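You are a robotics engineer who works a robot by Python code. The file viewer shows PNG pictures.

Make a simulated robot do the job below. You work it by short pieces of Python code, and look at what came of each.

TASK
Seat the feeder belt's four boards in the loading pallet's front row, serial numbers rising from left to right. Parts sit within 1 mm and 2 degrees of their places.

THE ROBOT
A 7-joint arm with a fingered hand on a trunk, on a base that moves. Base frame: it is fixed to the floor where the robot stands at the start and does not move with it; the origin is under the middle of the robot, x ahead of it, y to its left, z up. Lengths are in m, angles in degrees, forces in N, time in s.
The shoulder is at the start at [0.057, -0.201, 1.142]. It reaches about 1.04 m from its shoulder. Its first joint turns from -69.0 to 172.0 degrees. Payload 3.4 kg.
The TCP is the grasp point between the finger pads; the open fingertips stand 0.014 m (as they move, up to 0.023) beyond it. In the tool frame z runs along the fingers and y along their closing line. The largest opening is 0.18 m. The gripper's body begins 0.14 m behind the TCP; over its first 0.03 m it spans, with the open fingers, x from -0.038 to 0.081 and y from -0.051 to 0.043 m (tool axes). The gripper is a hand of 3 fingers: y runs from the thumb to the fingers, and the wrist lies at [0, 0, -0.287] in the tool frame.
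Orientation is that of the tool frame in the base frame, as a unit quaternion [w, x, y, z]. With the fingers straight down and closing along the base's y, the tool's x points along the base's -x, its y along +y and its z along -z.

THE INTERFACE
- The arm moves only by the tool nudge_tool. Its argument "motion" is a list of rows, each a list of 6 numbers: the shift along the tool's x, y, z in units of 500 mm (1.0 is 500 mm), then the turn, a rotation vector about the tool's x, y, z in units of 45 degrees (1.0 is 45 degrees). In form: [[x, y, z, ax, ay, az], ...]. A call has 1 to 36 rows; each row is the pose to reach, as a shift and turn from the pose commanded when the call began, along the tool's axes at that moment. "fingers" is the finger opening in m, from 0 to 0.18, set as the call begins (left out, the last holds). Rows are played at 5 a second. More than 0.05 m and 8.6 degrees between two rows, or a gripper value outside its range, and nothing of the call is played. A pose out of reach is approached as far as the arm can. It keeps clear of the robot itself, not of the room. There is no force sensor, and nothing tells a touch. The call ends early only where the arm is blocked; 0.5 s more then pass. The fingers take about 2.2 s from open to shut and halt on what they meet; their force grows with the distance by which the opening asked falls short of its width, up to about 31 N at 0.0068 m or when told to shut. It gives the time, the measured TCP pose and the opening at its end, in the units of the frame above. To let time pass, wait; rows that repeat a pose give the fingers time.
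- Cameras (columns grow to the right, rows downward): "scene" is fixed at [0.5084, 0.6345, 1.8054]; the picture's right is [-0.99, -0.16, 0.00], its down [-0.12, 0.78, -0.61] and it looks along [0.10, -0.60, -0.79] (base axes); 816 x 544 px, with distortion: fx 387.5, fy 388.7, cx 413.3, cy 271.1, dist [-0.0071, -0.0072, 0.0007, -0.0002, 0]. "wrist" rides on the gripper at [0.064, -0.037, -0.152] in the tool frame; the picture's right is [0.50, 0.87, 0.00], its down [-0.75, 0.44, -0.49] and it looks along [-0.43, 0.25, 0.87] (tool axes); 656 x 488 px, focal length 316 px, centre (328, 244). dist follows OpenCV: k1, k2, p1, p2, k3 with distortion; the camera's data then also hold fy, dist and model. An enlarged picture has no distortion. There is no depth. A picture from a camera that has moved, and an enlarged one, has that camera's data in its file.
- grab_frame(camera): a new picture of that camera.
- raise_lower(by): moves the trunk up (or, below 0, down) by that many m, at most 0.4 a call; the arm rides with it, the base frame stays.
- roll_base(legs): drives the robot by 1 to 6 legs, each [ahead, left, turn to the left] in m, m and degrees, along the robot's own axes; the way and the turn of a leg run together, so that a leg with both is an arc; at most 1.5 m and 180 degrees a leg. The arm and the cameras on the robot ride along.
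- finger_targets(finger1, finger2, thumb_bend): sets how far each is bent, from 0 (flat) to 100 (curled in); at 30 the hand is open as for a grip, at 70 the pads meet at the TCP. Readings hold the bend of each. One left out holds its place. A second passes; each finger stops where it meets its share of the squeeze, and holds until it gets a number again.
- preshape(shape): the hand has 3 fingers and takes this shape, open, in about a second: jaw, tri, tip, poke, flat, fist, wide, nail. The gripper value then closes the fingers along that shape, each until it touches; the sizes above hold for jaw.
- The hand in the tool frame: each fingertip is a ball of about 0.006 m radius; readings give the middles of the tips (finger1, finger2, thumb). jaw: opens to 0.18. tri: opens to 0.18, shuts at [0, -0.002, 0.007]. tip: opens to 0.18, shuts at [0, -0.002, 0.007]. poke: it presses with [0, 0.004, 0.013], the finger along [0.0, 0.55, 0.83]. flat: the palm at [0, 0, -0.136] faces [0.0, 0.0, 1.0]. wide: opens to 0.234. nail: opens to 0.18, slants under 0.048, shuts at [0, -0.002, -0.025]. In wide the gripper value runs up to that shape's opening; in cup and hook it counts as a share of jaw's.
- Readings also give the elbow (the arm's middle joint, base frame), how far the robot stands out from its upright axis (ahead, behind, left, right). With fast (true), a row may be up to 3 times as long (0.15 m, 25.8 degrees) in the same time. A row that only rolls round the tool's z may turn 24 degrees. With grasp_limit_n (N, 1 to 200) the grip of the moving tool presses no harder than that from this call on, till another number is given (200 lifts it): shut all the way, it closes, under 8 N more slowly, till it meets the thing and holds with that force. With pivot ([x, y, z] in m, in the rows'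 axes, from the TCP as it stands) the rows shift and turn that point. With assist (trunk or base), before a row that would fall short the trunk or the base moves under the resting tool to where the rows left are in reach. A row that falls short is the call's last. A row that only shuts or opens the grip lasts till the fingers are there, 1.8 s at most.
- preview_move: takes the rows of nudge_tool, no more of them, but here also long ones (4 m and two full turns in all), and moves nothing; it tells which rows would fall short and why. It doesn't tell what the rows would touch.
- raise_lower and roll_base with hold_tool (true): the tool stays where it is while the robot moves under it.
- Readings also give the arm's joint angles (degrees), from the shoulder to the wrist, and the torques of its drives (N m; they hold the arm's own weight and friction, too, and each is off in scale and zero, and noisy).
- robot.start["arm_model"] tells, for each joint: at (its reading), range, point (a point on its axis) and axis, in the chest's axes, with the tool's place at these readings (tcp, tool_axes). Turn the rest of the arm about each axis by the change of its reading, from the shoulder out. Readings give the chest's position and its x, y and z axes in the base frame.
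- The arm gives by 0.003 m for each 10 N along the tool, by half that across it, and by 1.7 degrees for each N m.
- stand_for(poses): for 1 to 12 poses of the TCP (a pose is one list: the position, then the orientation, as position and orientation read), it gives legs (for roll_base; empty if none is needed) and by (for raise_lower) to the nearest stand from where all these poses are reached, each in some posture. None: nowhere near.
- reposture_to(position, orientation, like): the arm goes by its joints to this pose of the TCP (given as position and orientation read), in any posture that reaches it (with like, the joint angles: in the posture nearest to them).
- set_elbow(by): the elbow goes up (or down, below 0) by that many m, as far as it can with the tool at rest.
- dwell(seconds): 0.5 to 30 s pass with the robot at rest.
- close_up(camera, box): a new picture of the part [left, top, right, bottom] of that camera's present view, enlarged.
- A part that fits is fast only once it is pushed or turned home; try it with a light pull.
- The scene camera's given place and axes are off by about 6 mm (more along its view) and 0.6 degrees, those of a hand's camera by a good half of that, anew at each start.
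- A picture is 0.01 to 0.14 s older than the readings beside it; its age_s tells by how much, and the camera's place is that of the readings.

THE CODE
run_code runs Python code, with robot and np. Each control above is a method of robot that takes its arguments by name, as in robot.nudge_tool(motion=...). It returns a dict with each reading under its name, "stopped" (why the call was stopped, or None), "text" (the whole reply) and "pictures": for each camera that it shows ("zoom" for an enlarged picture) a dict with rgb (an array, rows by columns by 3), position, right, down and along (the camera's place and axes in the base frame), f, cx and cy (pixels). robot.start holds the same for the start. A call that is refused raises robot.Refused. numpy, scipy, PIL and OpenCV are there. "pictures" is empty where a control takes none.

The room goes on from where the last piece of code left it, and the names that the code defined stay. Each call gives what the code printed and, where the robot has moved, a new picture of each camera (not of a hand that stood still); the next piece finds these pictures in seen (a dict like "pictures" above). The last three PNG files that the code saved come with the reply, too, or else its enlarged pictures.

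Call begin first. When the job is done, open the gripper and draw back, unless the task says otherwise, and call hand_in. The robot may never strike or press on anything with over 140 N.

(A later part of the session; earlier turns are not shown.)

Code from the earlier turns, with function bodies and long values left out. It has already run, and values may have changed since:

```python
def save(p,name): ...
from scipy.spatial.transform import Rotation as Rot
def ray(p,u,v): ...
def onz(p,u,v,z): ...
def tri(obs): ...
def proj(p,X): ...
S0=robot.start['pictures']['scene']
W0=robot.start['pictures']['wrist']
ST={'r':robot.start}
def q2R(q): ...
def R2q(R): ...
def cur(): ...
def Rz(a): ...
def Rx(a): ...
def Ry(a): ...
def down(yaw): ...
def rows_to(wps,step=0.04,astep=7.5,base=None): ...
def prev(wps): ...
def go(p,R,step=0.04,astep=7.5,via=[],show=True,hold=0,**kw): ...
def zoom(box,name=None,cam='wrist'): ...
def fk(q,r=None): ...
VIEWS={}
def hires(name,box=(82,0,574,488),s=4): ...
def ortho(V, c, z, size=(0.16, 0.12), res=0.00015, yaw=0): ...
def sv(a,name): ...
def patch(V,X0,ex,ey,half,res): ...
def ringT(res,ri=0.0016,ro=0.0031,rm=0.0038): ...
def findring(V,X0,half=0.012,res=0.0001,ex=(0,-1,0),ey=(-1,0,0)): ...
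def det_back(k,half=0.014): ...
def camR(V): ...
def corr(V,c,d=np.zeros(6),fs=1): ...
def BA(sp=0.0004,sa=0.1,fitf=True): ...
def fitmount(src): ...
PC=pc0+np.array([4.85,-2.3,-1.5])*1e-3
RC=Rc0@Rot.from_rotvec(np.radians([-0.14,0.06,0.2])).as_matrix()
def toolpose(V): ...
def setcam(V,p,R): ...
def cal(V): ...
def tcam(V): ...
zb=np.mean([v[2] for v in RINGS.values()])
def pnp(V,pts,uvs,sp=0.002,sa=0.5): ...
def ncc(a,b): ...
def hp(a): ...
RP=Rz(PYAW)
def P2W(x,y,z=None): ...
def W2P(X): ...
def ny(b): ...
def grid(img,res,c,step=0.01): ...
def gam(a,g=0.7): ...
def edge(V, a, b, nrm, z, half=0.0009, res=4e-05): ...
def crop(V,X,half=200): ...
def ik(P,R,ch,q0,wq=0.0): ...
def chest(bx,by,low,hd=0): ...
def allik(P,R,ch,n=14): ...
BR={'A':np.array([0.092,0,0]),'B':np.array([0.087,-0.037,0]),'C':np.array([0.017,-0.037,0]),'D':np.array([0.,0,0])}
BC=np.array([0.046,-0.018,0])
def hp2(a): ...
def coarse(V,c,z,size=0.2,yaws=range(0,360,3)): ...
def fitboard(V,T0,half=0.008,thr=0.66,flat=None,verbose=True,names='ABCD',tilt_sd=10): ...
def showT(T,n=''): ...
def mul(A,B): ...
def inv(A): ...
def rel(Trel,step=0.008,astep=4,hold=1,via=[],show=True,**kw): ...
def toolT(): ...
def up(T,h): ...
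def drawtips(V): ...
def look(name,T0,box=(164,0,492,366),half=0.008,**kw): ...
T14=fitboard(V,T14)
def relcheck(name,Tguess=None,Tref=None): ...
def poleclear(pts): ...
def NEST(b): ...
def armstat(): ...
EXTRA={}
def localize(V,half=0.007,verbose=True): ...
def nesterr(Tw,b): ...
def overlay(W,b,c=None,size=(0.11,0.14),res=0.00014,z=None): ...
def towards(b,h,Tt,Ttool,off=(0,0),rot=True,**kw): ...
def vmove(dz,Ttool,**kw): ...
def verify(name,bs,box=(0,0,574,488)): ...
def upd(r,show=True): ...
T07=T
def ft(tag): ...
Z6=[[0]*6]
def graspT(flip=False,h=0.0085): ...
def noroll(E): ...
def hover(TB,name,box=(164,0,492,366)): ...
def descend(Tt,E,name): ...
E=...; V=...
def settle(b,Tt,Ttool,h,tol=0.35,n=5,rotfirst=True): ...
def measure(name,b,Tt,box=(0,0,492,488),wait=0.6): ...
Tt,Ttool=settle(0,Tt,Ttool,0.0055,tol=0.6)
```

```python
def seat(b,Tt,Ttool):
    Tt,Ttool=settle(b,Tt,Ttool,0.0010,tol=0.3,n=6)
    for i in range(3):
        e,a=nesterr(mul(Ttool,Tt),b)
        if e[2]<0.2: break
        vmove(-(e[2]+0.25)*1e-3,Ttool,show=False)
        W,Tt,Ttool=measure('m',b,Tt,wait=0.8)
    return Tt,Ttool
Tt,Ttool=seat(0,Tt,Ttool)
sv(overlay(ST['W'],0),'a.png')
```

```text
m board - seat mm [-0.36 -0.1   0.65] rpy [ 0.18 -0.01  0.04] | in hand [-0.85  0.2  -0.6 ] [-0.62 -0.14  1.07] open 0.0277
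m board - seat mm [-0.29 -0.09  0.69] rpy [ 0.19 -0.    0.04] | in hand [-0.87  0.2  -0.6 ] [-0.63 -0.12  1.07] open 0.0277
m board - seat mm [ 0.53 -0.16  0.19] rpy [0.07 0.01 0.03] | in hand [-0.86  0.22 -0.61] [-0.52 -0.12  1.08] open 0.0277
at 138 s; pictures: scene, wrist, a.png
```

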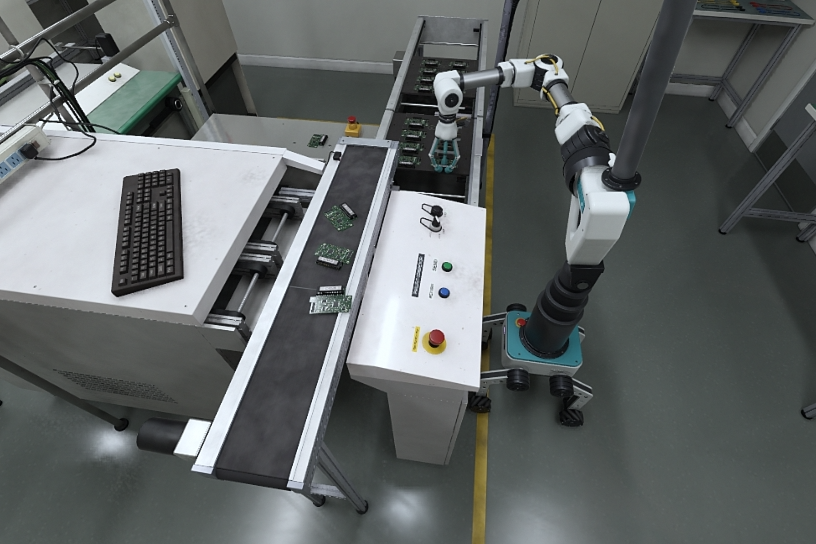

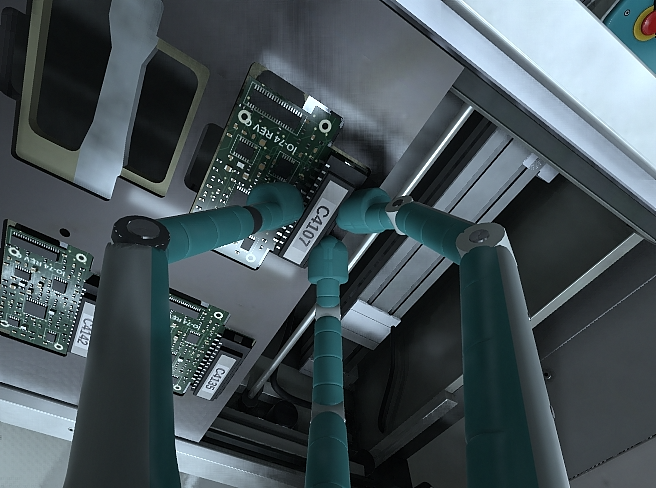

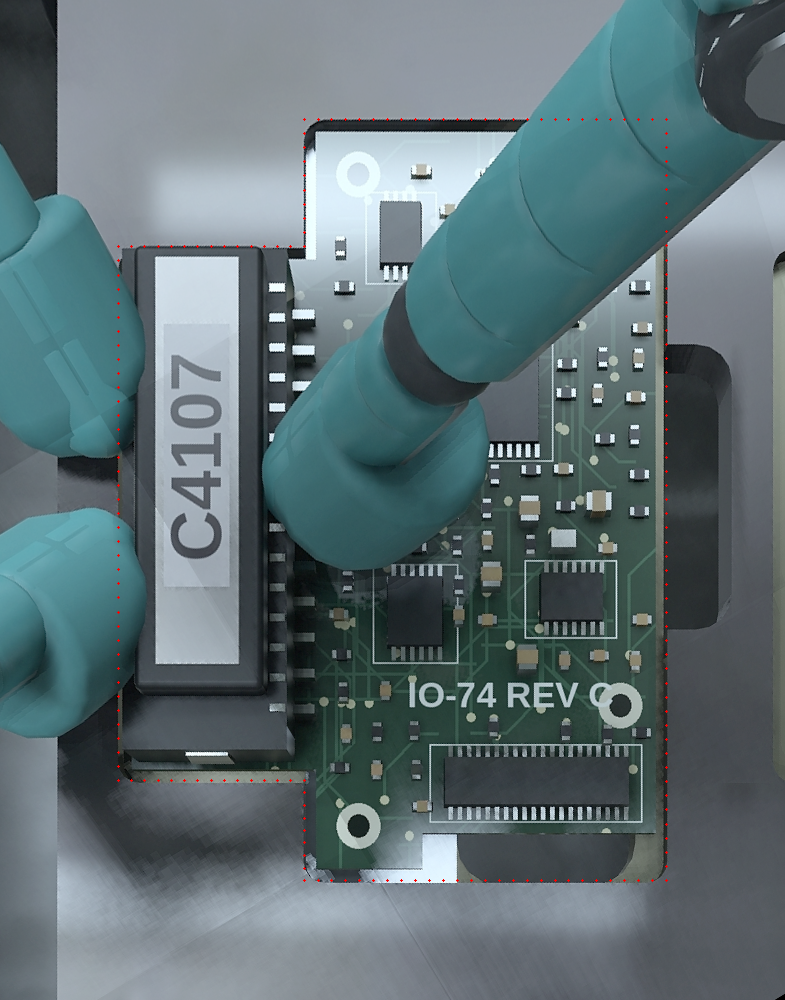

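```python
def trim(b,Tt,Ttool,tol=0.28,n=6):
    for i in range(n):
        e,a=nesterr(mul(Ttool,Tt),b)
        if np.hypot(*e[:2])<tol and e[2]<0.3: break
        d=np.array([-e[0]*0.6,-e[1]*0.6,-max(0,e[2]-0.1)])*1e-3
        rel((np.eye(3),Ttool[0].T@RP@d),show=False)
        W,Tt,Ttool=measure('m',b,Tt,wait=0.8)
    return Tt,Ttool
Tt,Ttool=trim(0,Tt,Ttool)
e,a=nesterr(mul(Ttool,Tt),0)
if np.hypot(*e[:2])<0.35:
    upd(robot.nudge_tool(motion=Z6*5,fingers=0.054));ft('open')
    W,Tt,Ttool=measure('m',0,Tt,wait=1);ft('later')
sv(drawtips(VIEWS['m'])[300:1300,800:1700],'a.png')
```

```text
m board - seat mm [ 0.53 -0.18  0.18] rpy [0.11 0.   0.05] | in hand [-0.87  0.21 -0.61] [-0.56 -0.12  1.06] open 0.0277
m board - seat mm [-0.62  0.46  0.04] rpy [-0.15 -0.01  0.1 ] | in hand [-0.87  0.26 -0.66] [-0.32 -0.11  0.99] open 0.0279
m board - seat mm [-0.63  0.45  0.04] rpy [-0.17 -0.02  0.09] | in hand [-0.87  0.27 -0.66] [-0.31 -0.12  1.01] open 0.0279
m board - seat mm [ 0.07 -0.53  0.1 ] rpy [-0.07  0.01  0.06] | in hand [-0.81  0.27 -0.78] [-0.39 -0.1   1.05] open 0.0279
m board - seat mm [ 0.07 -0.54  0.1 ] rpy [-0.1  -0.    0.06] | in hand [-0.81  0.27 -0.77] [-0.37 -0.11  1.05] open 0.0279
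m board - seat mm [0.81 0.38 0.25] rpy [0.13 0.09 0.04] | in hand [-0.89  0.21 -0.67] [-0.58 -0.04  1.07] open 0.0279
at 146 s; pictures: scene, wrist, a.png
```

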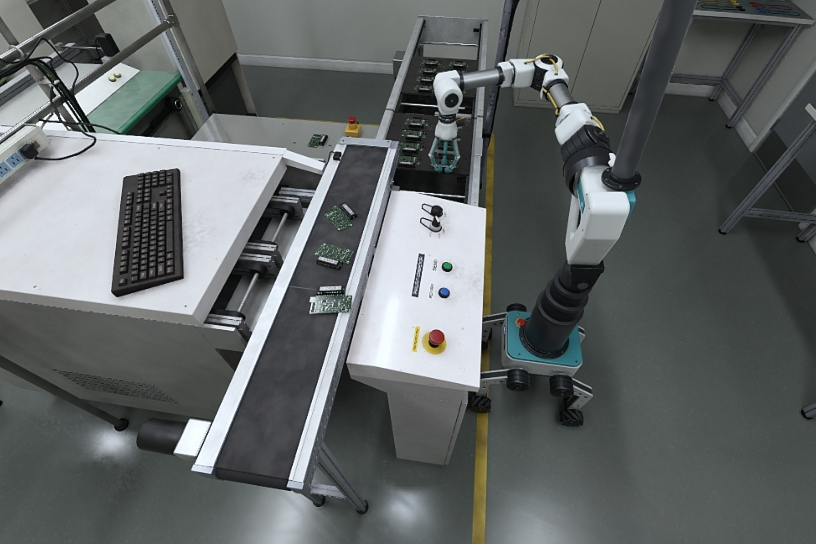

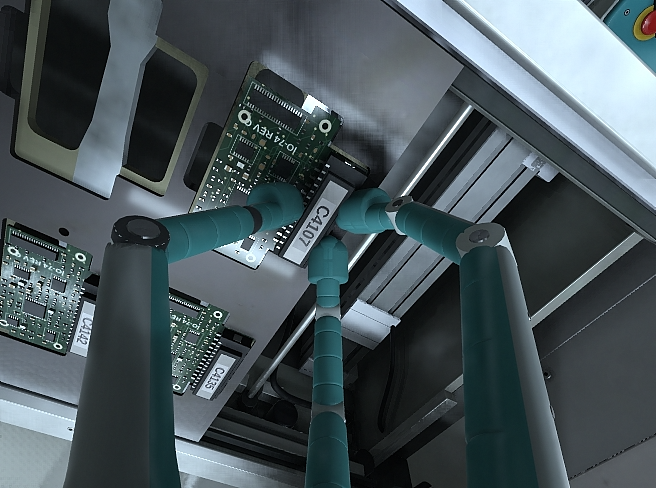

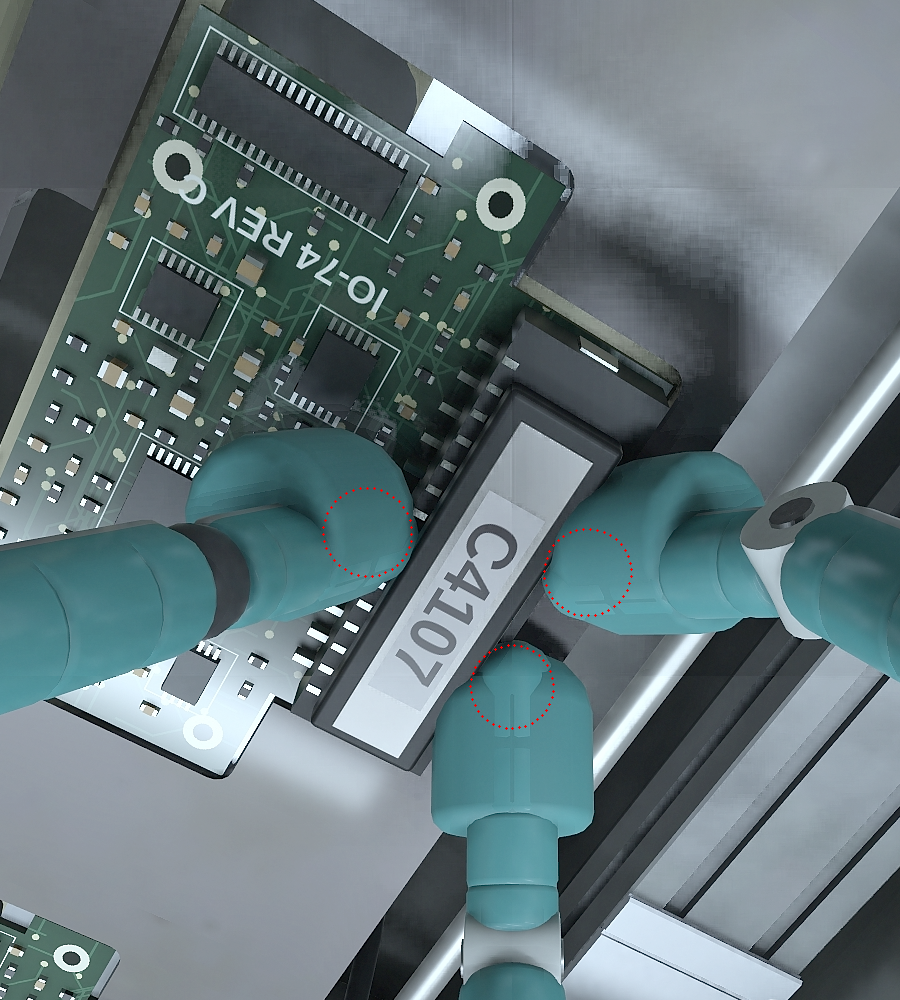

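```python
def trim(b,Tt,Ttool,tol=0.3,n=10,g=0.7):
    for i in range(n):
        e,a=nesterr(mul(Ttool,Tt),b)
        if np.hypot(*e[:2])<tol and e[2]<0.35: return Tt,Ttool,True
        d=np.array([-e[0]*g,-e[1]*g,-max(0,e[2]-0.1)])*1e-3
        M=Ttool[0].T@RP
        rel((np.eye(3),M@d),via=[(np.eye(3),M@(d+[0,0,0.0012]))]*2,hold=1,show=False)
        W,Tt,Ttool=measure('m',b,Tt,wait=0.8)
    e,a=nesterr(mul(Ttool,Tt),b)
    return Tt,Ttool,bool(np.hypot(*e[:2])<tol and e[2]<0.35)
Tt,Ttool,ok=trim(0,Tt,Ttool)
if ok:
    upd(robot.nudge_tool(motion=Z6*5,fingers=0.054));ft('open')
    W,Tt,Ttool=measure('m',0,Tt,wait=1);ft('later')
sv(drawtips(VIEWS['m'])[300:1300,800:1700],'a.png')
```

```text
m board - seat mm [-0.53 -0.22  0.19] rpy [0.07 0.04 0.09] | in hand [-0.87  0.22 -0.68] [-0.52 -0.08  1.02] open 0.0279
m board - seat mm [0.08 0.38 0.06] rpy [-0.13 -0.01  0.06] | in hand [-0.88  0.28 -0.72] [-0.34 -0.11  1.05] open 0.0279
m board - seat mm [ 0.48 -0.1   0.1 ] rpy [-0.1   0.01 -0.  ] | in hand [-0.85  0.24 -0.73] [-0.37 -0.11  1.11] open 0.0279
m board - seat mm [-0.06  0.36  0.04] rpy [-0.1  -0.    0.08] | in hand [-0.92  0.25 -0.76] [-0.37 -0.09  1.04] open 0.0279
m board - seat mm [-0.48 -0.14  0.09] rpy [-0.11  0.01  0.1 ] | in hand [-0.9   0.25 -0.73] [-0.36 -0.09  1.01] open 0.0279
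m board - seat mm [ 0.24 -0.42  0.08] rpy [-0.1   0.02  0.1 ] | in hand [-0.91  0.25 -0.73] [-0.37 -0.09  1.02] open 0.0279
m board - seat mm [-0.29  0.01  0.09] rpy [-0.15 -0.02  0.13] | in hand [-0.88  0.26 -0.68] [-0.31 -0.12  0.98] open 0.0279
t 160.2 pos [ 0.5782 -0.6043  0.8649] rpy [-0.57  0.12  1.49] open 0.0529 stopped None q [127.2, 78.4, -121.2, 101.7, -85.7, 87.2, 110.0]
open 160.2 open 0.0529 [58.0, 58.0, 58.0] [[29.2, 17.0, 6.9], [-28.1, 16.3, 7.5], [-0.1, -33.2, 7.4]]
m board - seat mm [-0.4  -0.71  0.09] rpy [-0.04  0.02  0.09] | in hand [-0.95 -0.47 -0.29] [-0.44 -0.09  1.  ] open 0.0542
later 161.2 open 0.0542 [58.0, 58.0, 58.0] [[29.1, 16.2, 6.9], [-28.7, 17.3, 7.3], [0.0, -34.4, 6.8]]
at 161 s; pictures: scene, wrist, a.png
```

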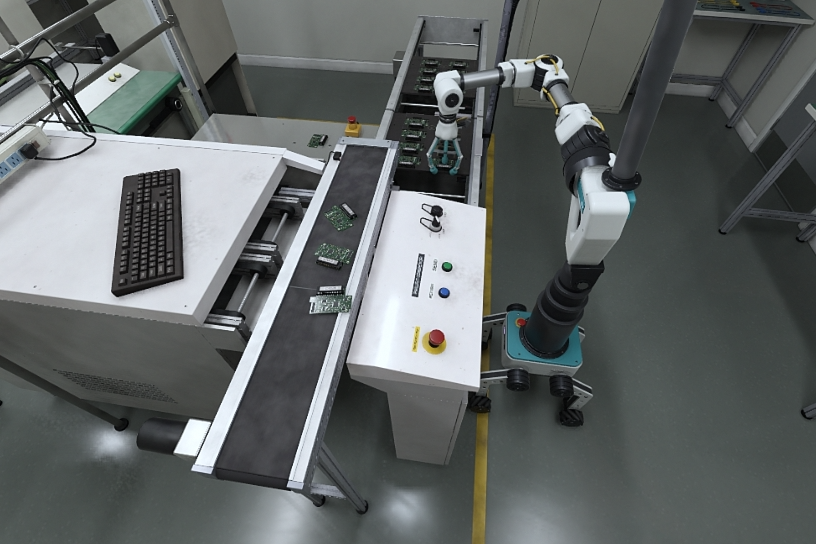

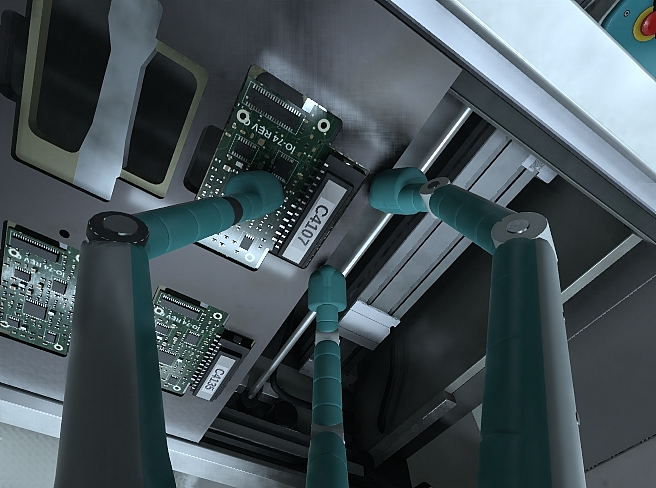

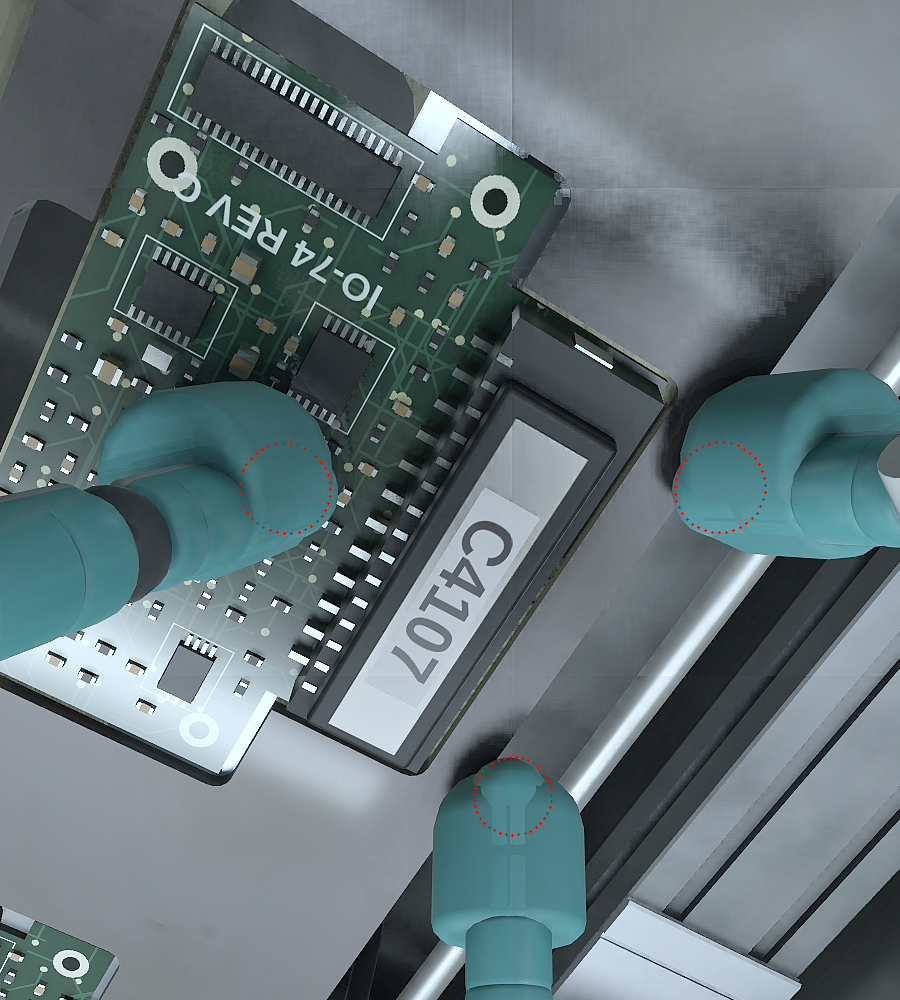

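```python
E=mul(Tt,graspT())
rel((np.eye(3),np.array([E[1][0],E[1][1]-0.0015,0])),step=0.002,show=False)
W,Tt,Ttool=measure('m',0,Tt,wait=0.8)
for f in [0.040,0.033]:
    upd(robot.nudge_tool(motion=Z6*3,fingers=f),False);ft(f)
    W,Tt,Ttool=measure('m',0,Tt,wait=0.8)
Tt,Ttool,ok=trim(0,Tt,Ttool,g=0.55)
if ok:
    for f in [0.037,0.041,0.054]:
        upd(robot.nudge_tool(motion=Z6*3,fingers=f),False);ft(f)
        W,Tt,Ttool=measure('m',0,Tt,wait=0.8)
sv(drawtips(VIEWS['m'])[300:1300,800:1700],'a.png')
```

```text
m board - seat mm [-0.4  -0.72  0.08] rpy [-0.03  0.03  0.1 ] | in hand [ 0.61  1.34 -0.3 ] [-0.5  -0.08  1.  ] open 0.0537
0.04 164.7 open 0.0395 [61.0, 61.0, 61.0] [[22.6, 14.2, 6.9], [-22.8, 13.0, 8.4], [0.0, -26.7, 7.4]]
m board - seat mm [ 0.14 -0.78  0.07] rpy [-0.06  0.03  0.87] | in hand [ 0.66  1.46 -0.33] [-0.51 -0.1   0.24] open 0.0409
0.033 167.1 open 0.0307 [65.0, 65.0, 63.0] [[15.0, 10.2, 5.7], [-14.9, 10.7, 5.5], [0.0, -22.2, 6.6]]
m board - seat mm [ 0.17 -0.52  0.09] rpy [-0.09  0.01  1.05] | in hand [ 0.86  1.73 -0.4 ] [-0.41 -0.11  0.07] open 0.0313
m board - seat mm [-0.25  0.46  0.08] rpy [-0.1   0.02  0.91] | in hand [ 0.77  2.02 -0.36] [-0.38 -0.1   0.21] open 0.0311
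m board - seat mm [-0.08 -0.06  0.06] rpy [-0.06  0.02  0.6 ] | in hand [ 0.72  2.06 -0.42] [-0.44 -0.09  0.52] open 0.0311
0.037 172.7 open 0.0372 [63.0, 62.0, 61.0] [[19.3, 12.7, 6.6], [-19.6, 12.0, 6.7], [0.3, -24.7, 6.9]]
m board - seat mm [-0.14 -0.27  0.09] rpy [-0.05  0.02  0.7 ] | in hand [ 0.7   1.83 -0.22] [-0.44 -0.08  0.4 ] open 0.0357
0.041 174.5 open 0.0413 [62.0, 61.0, 60.0] [[22.4, 13.4, 6.7], [-22.3, 13.4, 7.6], [0.5, -28.2, 7.4]]
m board - seat mm [-0.12 -0.26  0.08] rpy [-0.08  0.02  0.69] | in hand [ 0.7   2.14 -0.5 ] [-0.41 -0.11  0.4 ] open 0.0407
0.054 176.3 open 0.0548 [58.0, 58.0, 58.0] [[29.2, 17.2, 6.9], [-28.8, 17.2, 6.9], [-0.1, -34.2, 6.5]]
m board - seat mm [-0.12 -0.28  0.07] rpy [0.03 0.05 0.7 ] | in hand [ 0.72  1.97 -0.57] [-0.54 -0.06  0.41] open 0.055
at 177 s; pictures: scene, wrist, a.png
```

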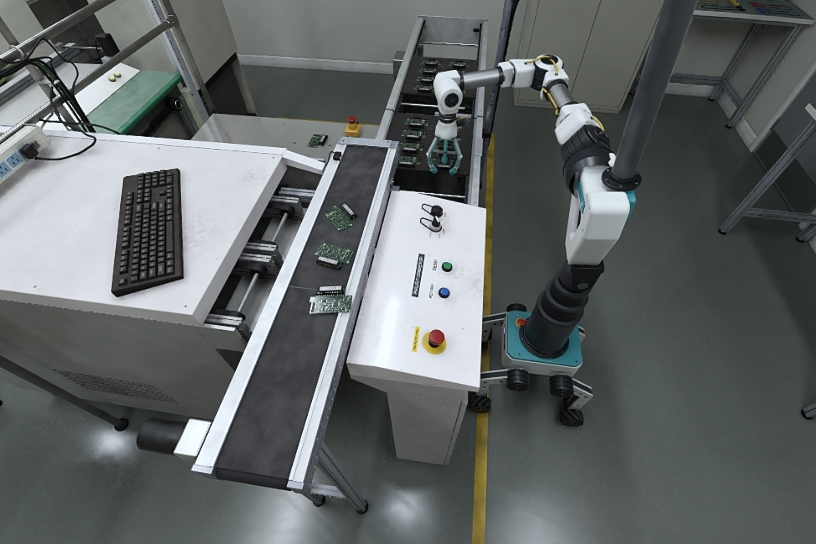

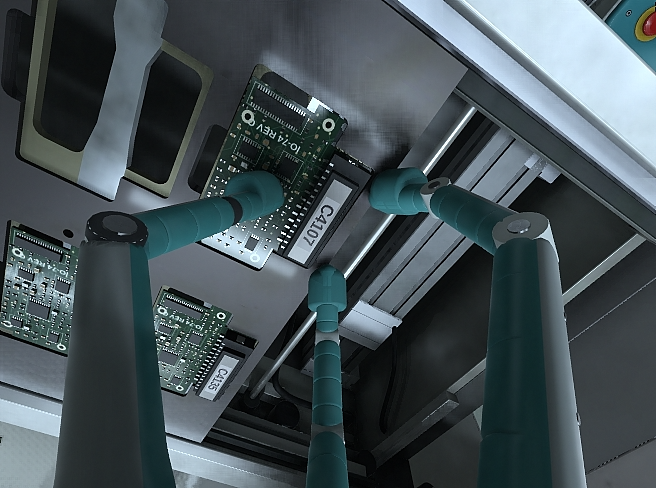

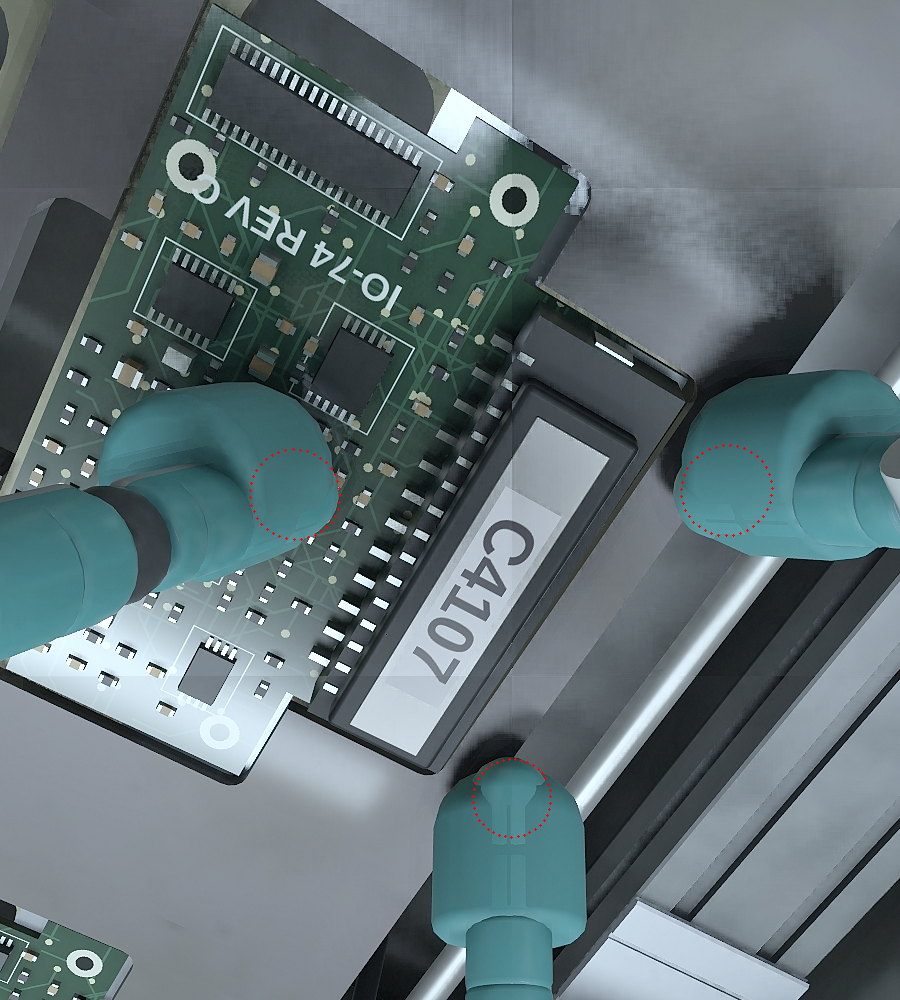

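```python
def trim(b,Tt,Ttool,tol=0.3,n=10,g=0.6,atol=0.35,aim=(0,0.12)):
    for i in range(n+1):
        e,a=nesterr(mul(Ttool,Tt),b);e=e-[aim[0],aim[1],0]
        if np.hypot(*e[:2])<tol and e[2]<0.35 and abs(a[2])<atol: return Tt,Ttool,True
        if i==n: break
        d=np.array([-e[0]*g,-e[1]*g,-max(0,e[2]-0.1)])*1e-3
        da=-a[2]*0.8 if abs(a[2])>=atol else 0
        Tw=mul(Ttool,Tt);c=Tw[0]@BC+Tw[1]
        def tgt(dd): return mul(inv(Ttool),(Rz(da)@Ttool[0],c+Rz(da)@(Ttool[1]-c)+RP@dd))
        rel(tgt(d),via=[tgt(d+[0,0,0.0012])]*2,hold=1,show=False)
        W,Tt,Ttool=measure('m',b,Tt,wait=0.8)
    return Tt,Ttool,False
def release(b,Tt):
    for f in [0.037,0.041,0.054]:
        upd(robot.nudge_tool(motion=Z6*3,fingers=f),False)
        if f!=0.041: W,Tt,Ttool=measure('m',b,Tt,wait=0.8)
    return Tt,Ttool
def regrip(b,Tt,Ttool):
    # hand square to the seat, around the connector where it lies
    Tw=mul(Ttool,Tt);G=mul(Tw,graspT());Rg=Rz(0.25)@RP@down(0)
    rel(mul(inv(Ttool),(Rg,G[1]+RP@np.array([0,-0.0005,0.0]))),step=0.002,show=False)
    W,Tt,Ttool=measure('m',b,Tt,wait=0.8)
    for f in [0.040,0.033]: upd(robot.nudge_tool(motion=Z6*3,fingers=f),False)
    W,Tt,Ttool=measure('m',b,Tt,wait=0.8)
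    return Tt,Ttool
Tt,Ttool=regrip(0,Tt,Ttool)
Tt,Ttool,ok=trim(0,Tt,Ttool)
print(ok)
if ok: Tt,Ttool=release(0,Tt)
sv(overlay(ST['W'],0),'a.png')
```

```text
m board - seat mm [-0.13 -0.28  0.08] rpy [-0.07 -0.    0.69] | in hand [ 0.2   0.35 -0.3 ] [ 0.12  0.27 -0.07] open 0.055
m board - seat mm [-0.46  1.19  0.08] rpy [0.01 0.02 0.25] | in hand [ 0.14  2.09 -0.38] [0.05 0.28 0.35] open 0.0328
m board - seat mm [-0.13  1.41  0.08] rpy [-0.13 -0.01  0.  ] | in hand [ 0.23  2.61 -0.19] [0.22 0.26 0.6 ] open 0.0327
m board - seat mm [-0.06  1.05  0.09] rpy [-0.08  0.01  0.3 ] | in hand [ 0.06  2.7  -0.22] [0.18 0.27 0.3 ] open 0.0327
m board - seat mm [-0.14 -0.43  0.08] rpy [-0.03  0.01  0.4 ] | in hand [ 0.08  2.68 -0.24] [0.14 0.28 0.2 ] open 0.0327
m board - seat mm [0.03 0.29 0.07] rpy [-0.05  0.01 -0.11] | in hand [ 0.08  2.78 -0.3 ] [0.18 0.23 0.21] open 0.0327
True
m board - seat mm [-0.   -0.03  0.12] rpy [-0.03  0.04 -0.03] | in hand [0.05 2.35 0.  ] [0.12 0.25 0.13] open 0.0375
m board - seat mm [-0.02 -0.1   0.13] rpy [-0.02  0.03 -0.02] | in hand [ 0.05  2.62 -0.06] [0.08 0.24 0.13] open 0.0539
at 195 s; pictures: scene, wrist, a.png
```

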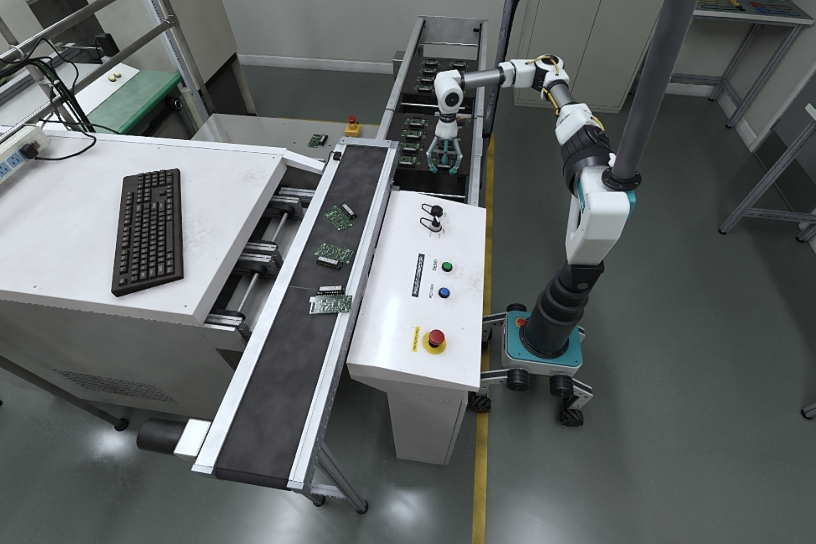

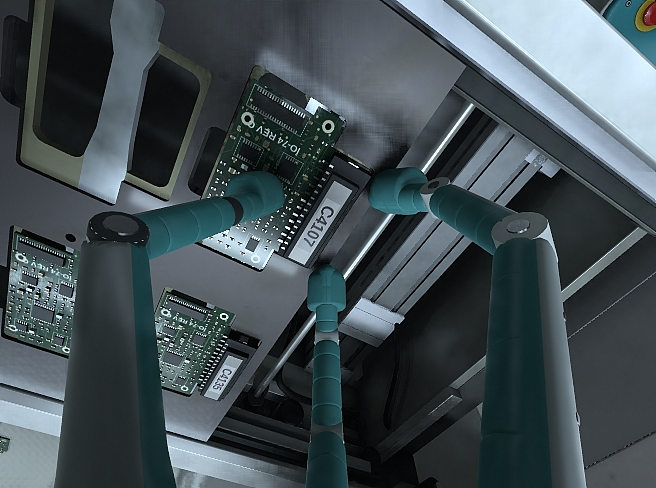

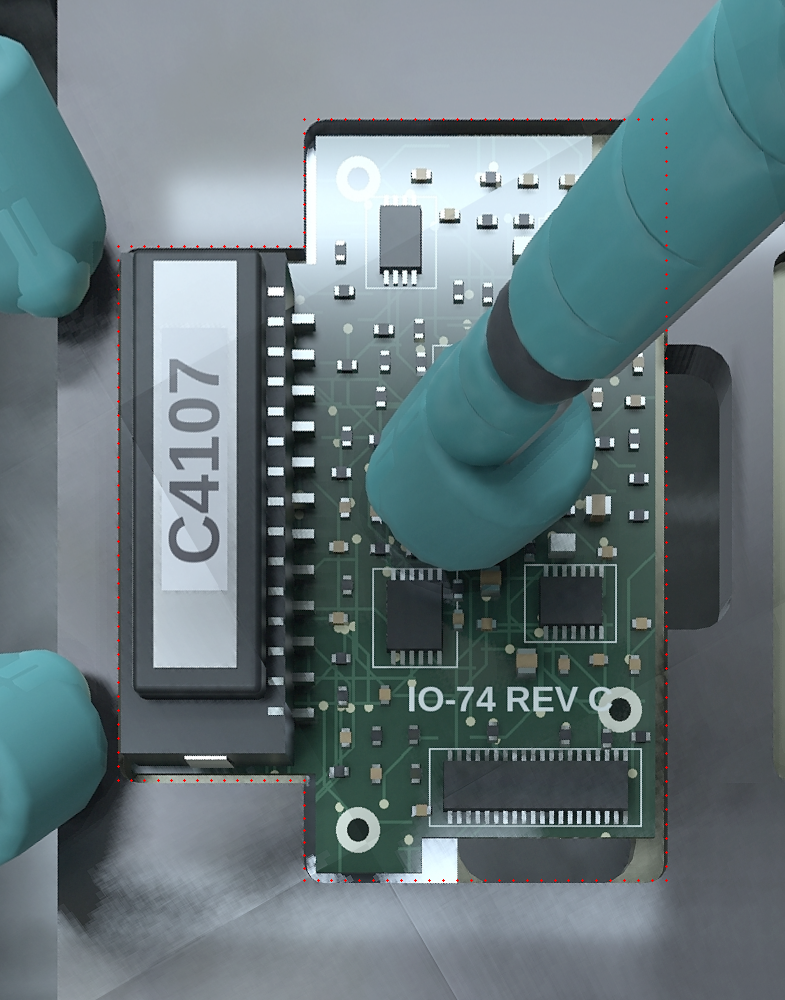

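```python
def leave(b,Tt,Ttool):
    E=mul(Tt,graspT());M=Ttool[0].T
    s=np.array([0,E[1][1]+0.0015,0])
    rel((np.eye(3),s+M@np.array([0,0,0.03])),via=[(np.eye(3),s+M@np.array([0,0,0.001]))]*2,step=0.005)
    p,R=cur()
    go([p[0]+0.02,p[1]-0.03,0.94],down(0),step=0.02,fingers=0.16,hold=5)
leave(0,Tt,Ttool)
W,o=verify('v0',[0])
sv(overlay(W,0),'a.png')
```

```text
t 197.0 pos [ 0.5804 -0.6038  0.8944] rpy [ 0.11 -0.23  0.46] open 0.0543 stopped None q [128.5, 78.2, -119.4, 100.9, -84.0, 90.0, 110.5]
t 198.7 pos [ 0.5982 -0.6314  0.9401] rpy [-0.34  0.34 -0.12] open 0.1616 stopped None q [130.4, 76.1, -116.4, 93.3, -82.7, 95.8, 105.5]
loc [(0, 'A'), (0, 'B'), (0, 'C'), (0, 'D'), (1, 'A'), (1, 'B'), (1, 'D'), (2, 'B'), (2, 'C'), (2, 'D')] [ 0.91 -1.06 -0.1 ] [-0.    0.04  0.08] rms 0.091
rings [('A', 0.92), ('B', 0.79), ('C', 0.71), ('D', 0.93)] rms 0.013
nest 0 board - seat mm [ 0.02 -0.13  0.13] rpy [-0.02  0.09 -0.01]
at 199 s; pictures: scene, wrist, a.png
```

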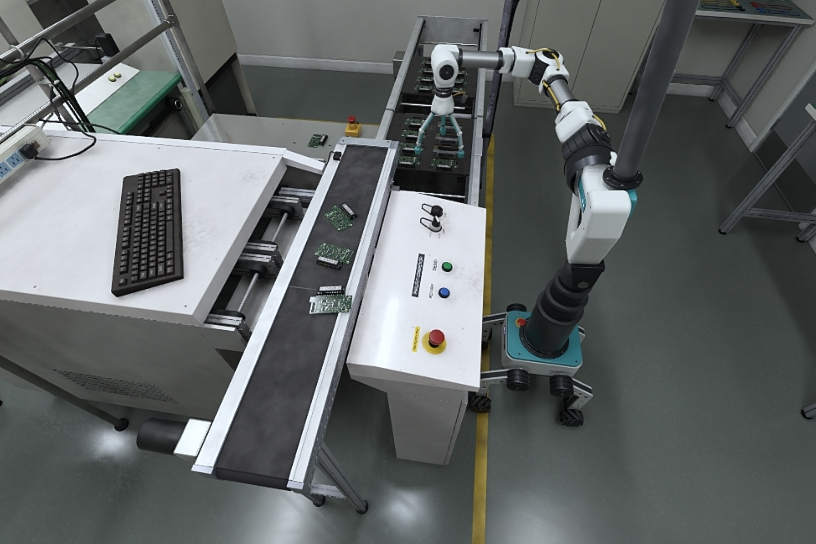

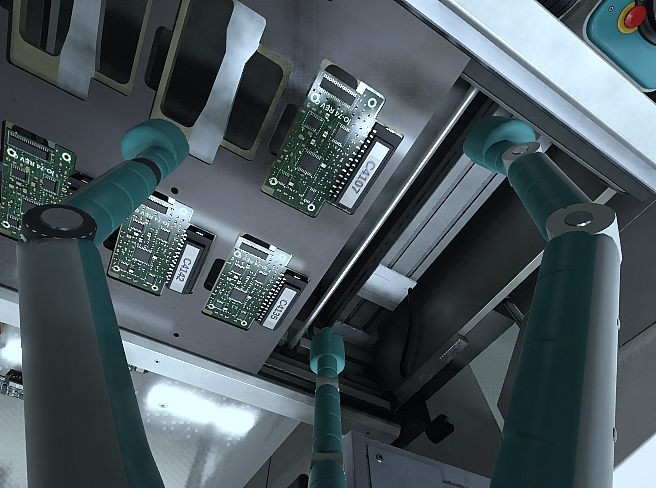

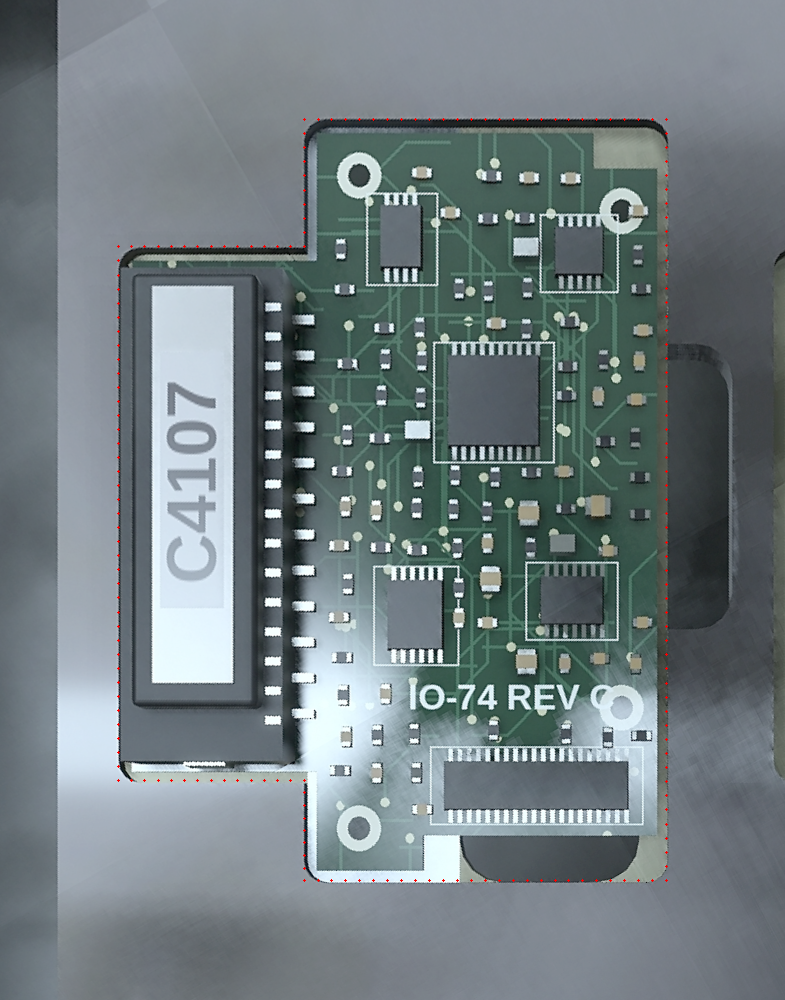

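```python
def addextra(b,Tw):
    for n in 'ABCD':
        Xw=Tw[0]@BR[n]+Tw[1];Xw[2]=zb+0.0001;EXTRA[(10+b,n)]=Xw
print('table',onz(W0,600,205,0.75),onz(W0,612,270,0.75),onz(W0,656,150,0.75),onz(W0,620,330,0.0))
def baseto(y,x=0.100):
    bx,by,hd=ST['r']['robot x, y, heading']
    d=Rz(-hd)@np.array([x-bx,y-by,0])
    r=upd(robot.roll_base(legs=[[float(d[0]),float(d[1]),float(-hd) if abs(hd)>0.4 else 0.]]));armstat();return r
r=go([0.60,-0.55,1.11],down(0),step=0.03,via=[([0.60,-0.62,1.0],down(0))],fingers=0.14)
baseto(0.08)
prev([([0.83,-0.17,1.08],down(134.8))])
r=go([0.83,-0.17,1.08],down(134.8),via=[([0.75,-0.20,1.11],down(100))],hold=1)
upd(robot.dwell(seconds=0.6),False)
V=cal(hires('b2'))
T=fitboard(V,T14);showT(T);TB=T
sv(ortho(V,T[0]@BC+T[1],T[1][2],(0.2,0.2),0.00025),'a.png')
```

```text
table [0.2373 0.2204 0.75  ] [0.3321 0.3901 0.75  ] [0.1072 0.2153 0.75  ] [0.6191 1.7715 0.    ]
t 201.5 pos [ 0.6002 -0.5523  1.109 ] rpy [0.34 0.   0.  ] open 0.1384 stopped None q [142.1, 63.1, -111.5, 87.9, -71.0, 109.5, 114.2]
t 204.3 pos [ 0.602  -0.2915  1.1083] rpy [ 0.46 -0.    0.11] open 0.1384 stopped None q [142.0, 63.6, -111.6, 87.6, -71.2, 109.5, 113.5]
   base [0.1024, 0.0757, -0.0] elbow [0.3096, -0.4529, 1.2705] pole clearance 0.581
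every row is in reach
fingertips at the last pose, as now bent (base frame): [[0.85, -0.241, 1.074], [0.757, -0.147, 1.074], [0.884, -0.114, 1.074]]
t 209.5 pos [ 0.8304 -0.1679  1.0821] rpy [  0.19  -0.17 134.82] open 0.1384 stopped None q [120.3, 25.1, -103.4, 36.0, -75.4, 104.9, -34.5]
rings [('A', 0.92), ('B', 0.79), ('C', 0.74), ('D', 0.94)] rms 0.063
 conn [ 0.8257 -0.1595  1.0108] rpy [ -0.08  -0.02 134.74]
at 210 s; pictures: scene, wrist, a.png
```

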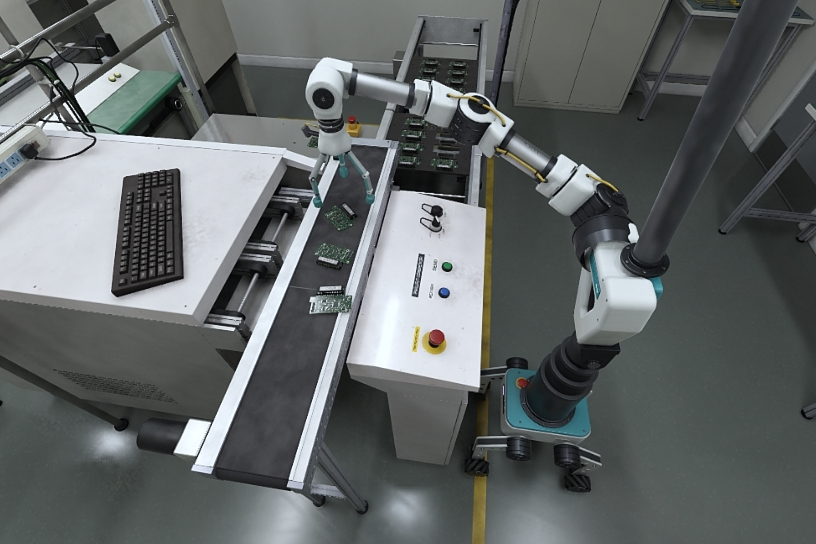

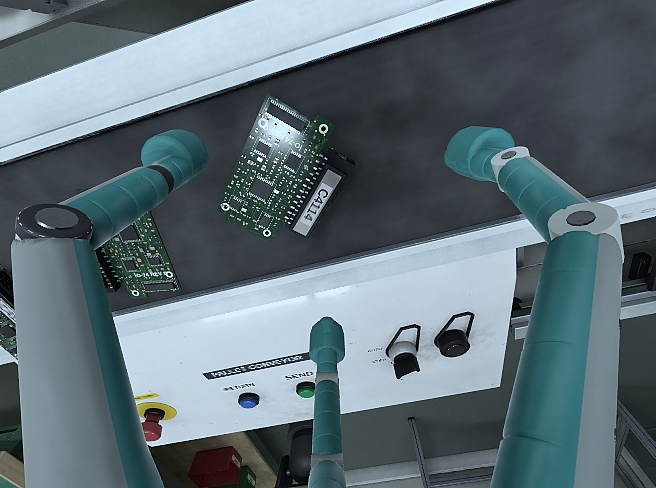

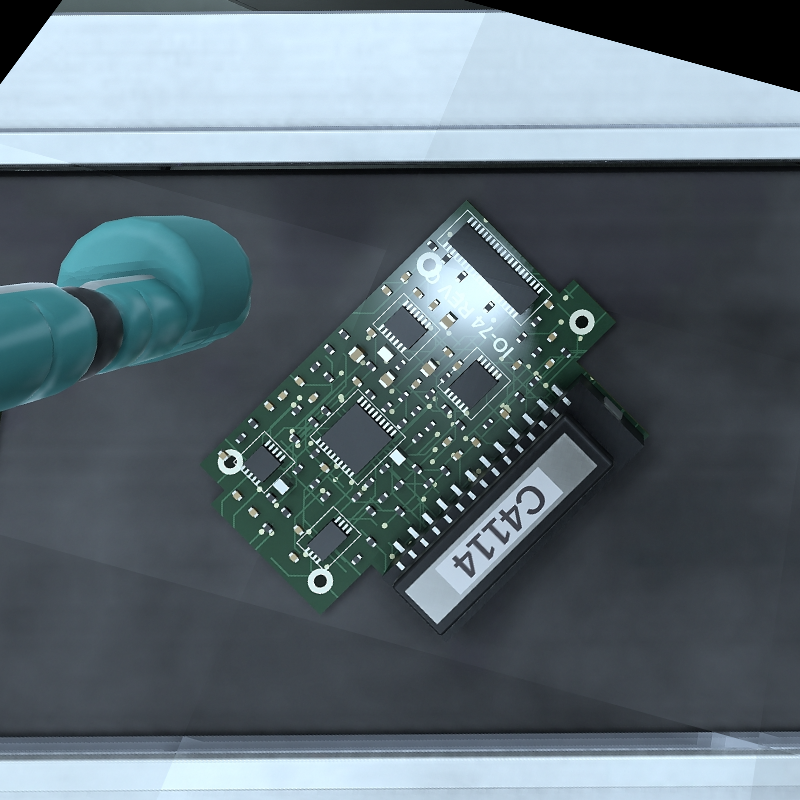

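```python
addextra(0,o[0])
def graspT(flip=False,h=0.0085):
    return down(0),np.array([0.045,0.020+0.0070,h+0.0075])
V,Tt,E=hover(TB,'h')
V,Tt,E=descend(Tt,E,'g')
sv(drawtips(V)[300:1300,200:1100],'a.png')
```

```text
t 212.2 pos [ 0.8195 -0.164   1.0477] rpy [ -0.19   0.17 134.72] open 0.0497 stopped None q [118.6, 29.5, -102.7, 45.8, -75.7, 101.1, -29.2]
rings [('A', 0.92), ('C', 0.87), ('D', 0.94)] rms 0.0
h to grasp [-0.4   0.9  21.71] [-0.05 -0.14  0.04] tips [[0.026, 0.015, 0.0071], [-0.0277, 0.0163, 0.0073], [0.0001, -0.0318, 0.007]]
t 214.2 pos [ 0.8197 -0.1633  1.0254] rpy [ -0.19   0.17 134.72] open 0.0502 stopped None q [117.1, 30.8, -102.7, 48.4, -76.1, 99.2, -28.0]
rings [('A', 0.92), ('C', 0.87), ('D', 0.94)] rms 0.0
g to grasp [-0.02 -0.3   0.04] [-0.05 -0.16  0.03] tips [[0.026, 0.015, 0.0071], [-0.0277, 0.0163, 0.0073], [0.0001, -0.0318, 0.007]]
at 215 s; pictures: scene, wrist, a.png
```

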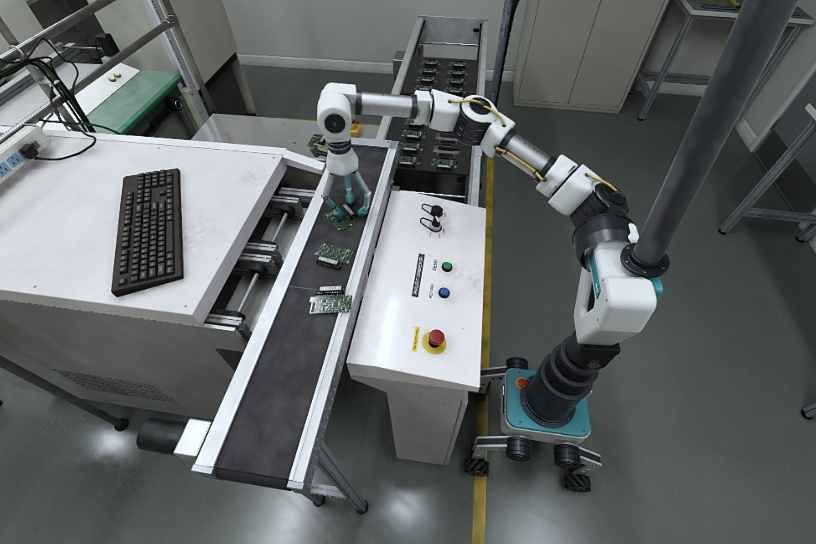

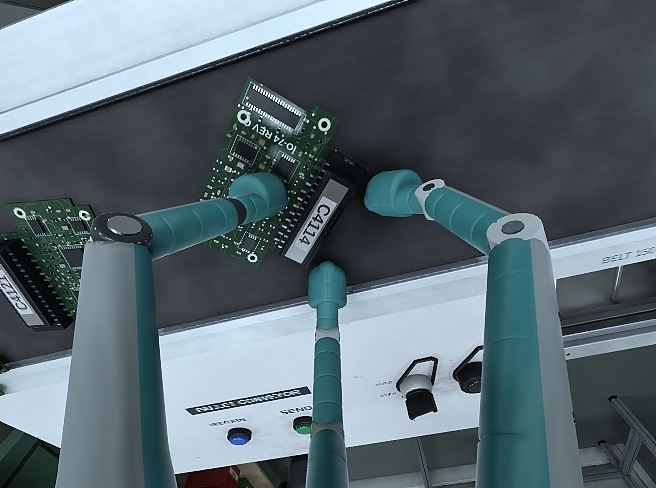

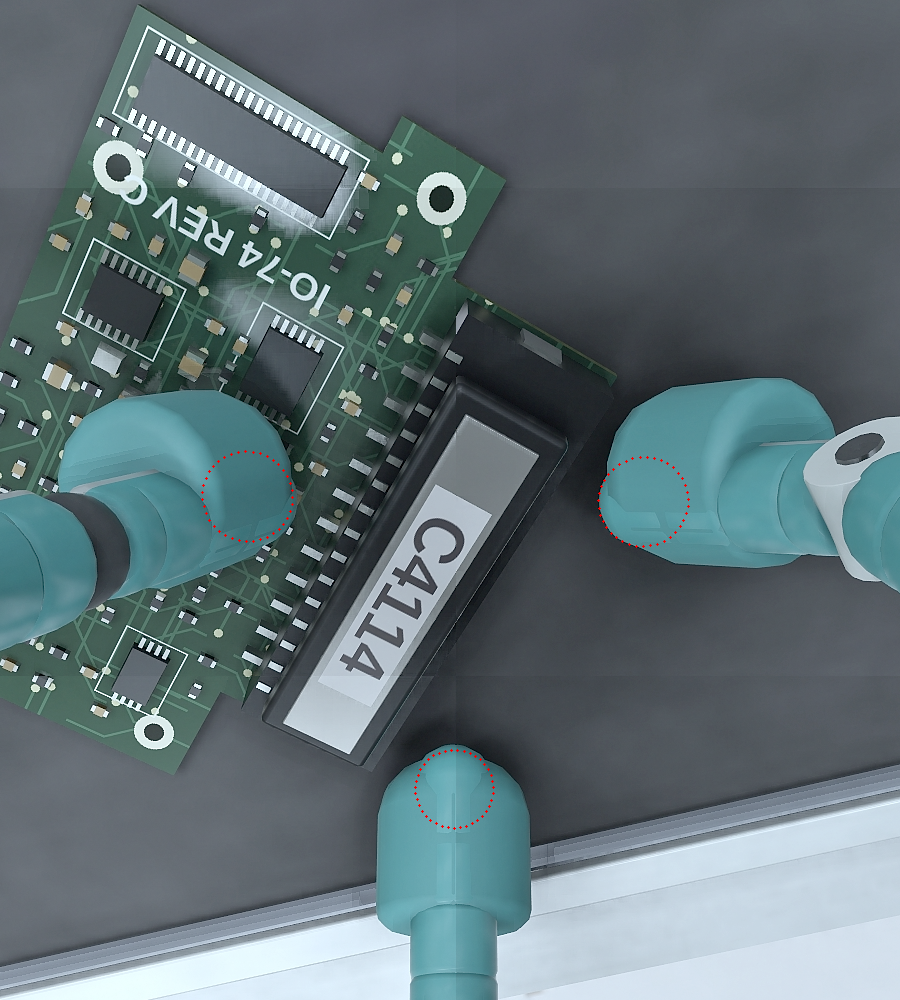

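```python
def grip(Tt):
    for f in [0.036,0.029,0.023]:
        upd(robot.nudge_tool(motion=Z6*3,fingers=f),False);ft(f)
    upd(robot.dwell(seconds=0.6),False)
    return look('c',Tt)
def lift(Tt,h=0.08):
    p,R=cur()
    go(p+[0,0,0.025],R,step=0.005,hold=0)
    upd(robot.dwell(seconds=0.6),False)
    return look('l',Tt)
V,Tt,E=grip(Tt)
V,Tt,E=lift(Tt)
u,v=proj(S0,cur()[0]);Z=zoom([u-30,v-20,u+30,v+20],'b.png','scene')
```

```text
0.036 216.0 open 0.0366 [62.0, 62.0, 62.0] [[21.0, 12.0, 6.4], [-21.0, 12.3, 7.0], [0.8, -24.7, 6.7]]
0.029 217.7 open 0.0271 [66.0, 65.0, 63.0] [[13.5, 8.3, 7.3], [-14.8, 9.4, 6.8], [-0.3, -21.7, 7.2]]
0.023 218.8 open 0.0264 [68.0, 68.0, 63.0] [[9.8, 7.9, 6.3], [-9.6, 8.3, 5.4], [-0.2, -20.4, 7.6]]
rings [('A', 0.92), ('C', 0.87), ('D', 0.94)] rms 0.0
c to grasp [-0.64 -0.34 -0.51] [-0.63 -0.17  0.37] tips [[0.0097, 0.0063, 0.0061], [-0.0104, 0.0073, 0.0045], [-0.0002, -0.0204, 0.0076]]
t 221.0 pos [ 0.8194 -0.1624  1.0511] rpy [ -0.3    0.12 134.72] open 0.0281 stopped None q [118.8, 29.4, -102.3, 45.5, -75.9, 101.6, -29.2]
rings [('A', 0.93), ('C', 0.87), ('D', 0.94)] rms 0.0
l to grasp [-0.87 -1.55 -0.69] [-1.76  0.28  1.08] tips [[0.0101, 0.0066, 0.0044], [-0.0106, 0.0057, 0.0044], [0.0002, -0.0222, 0.0072]]
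at 222 s; pictures: scene, wrist, b.png
```

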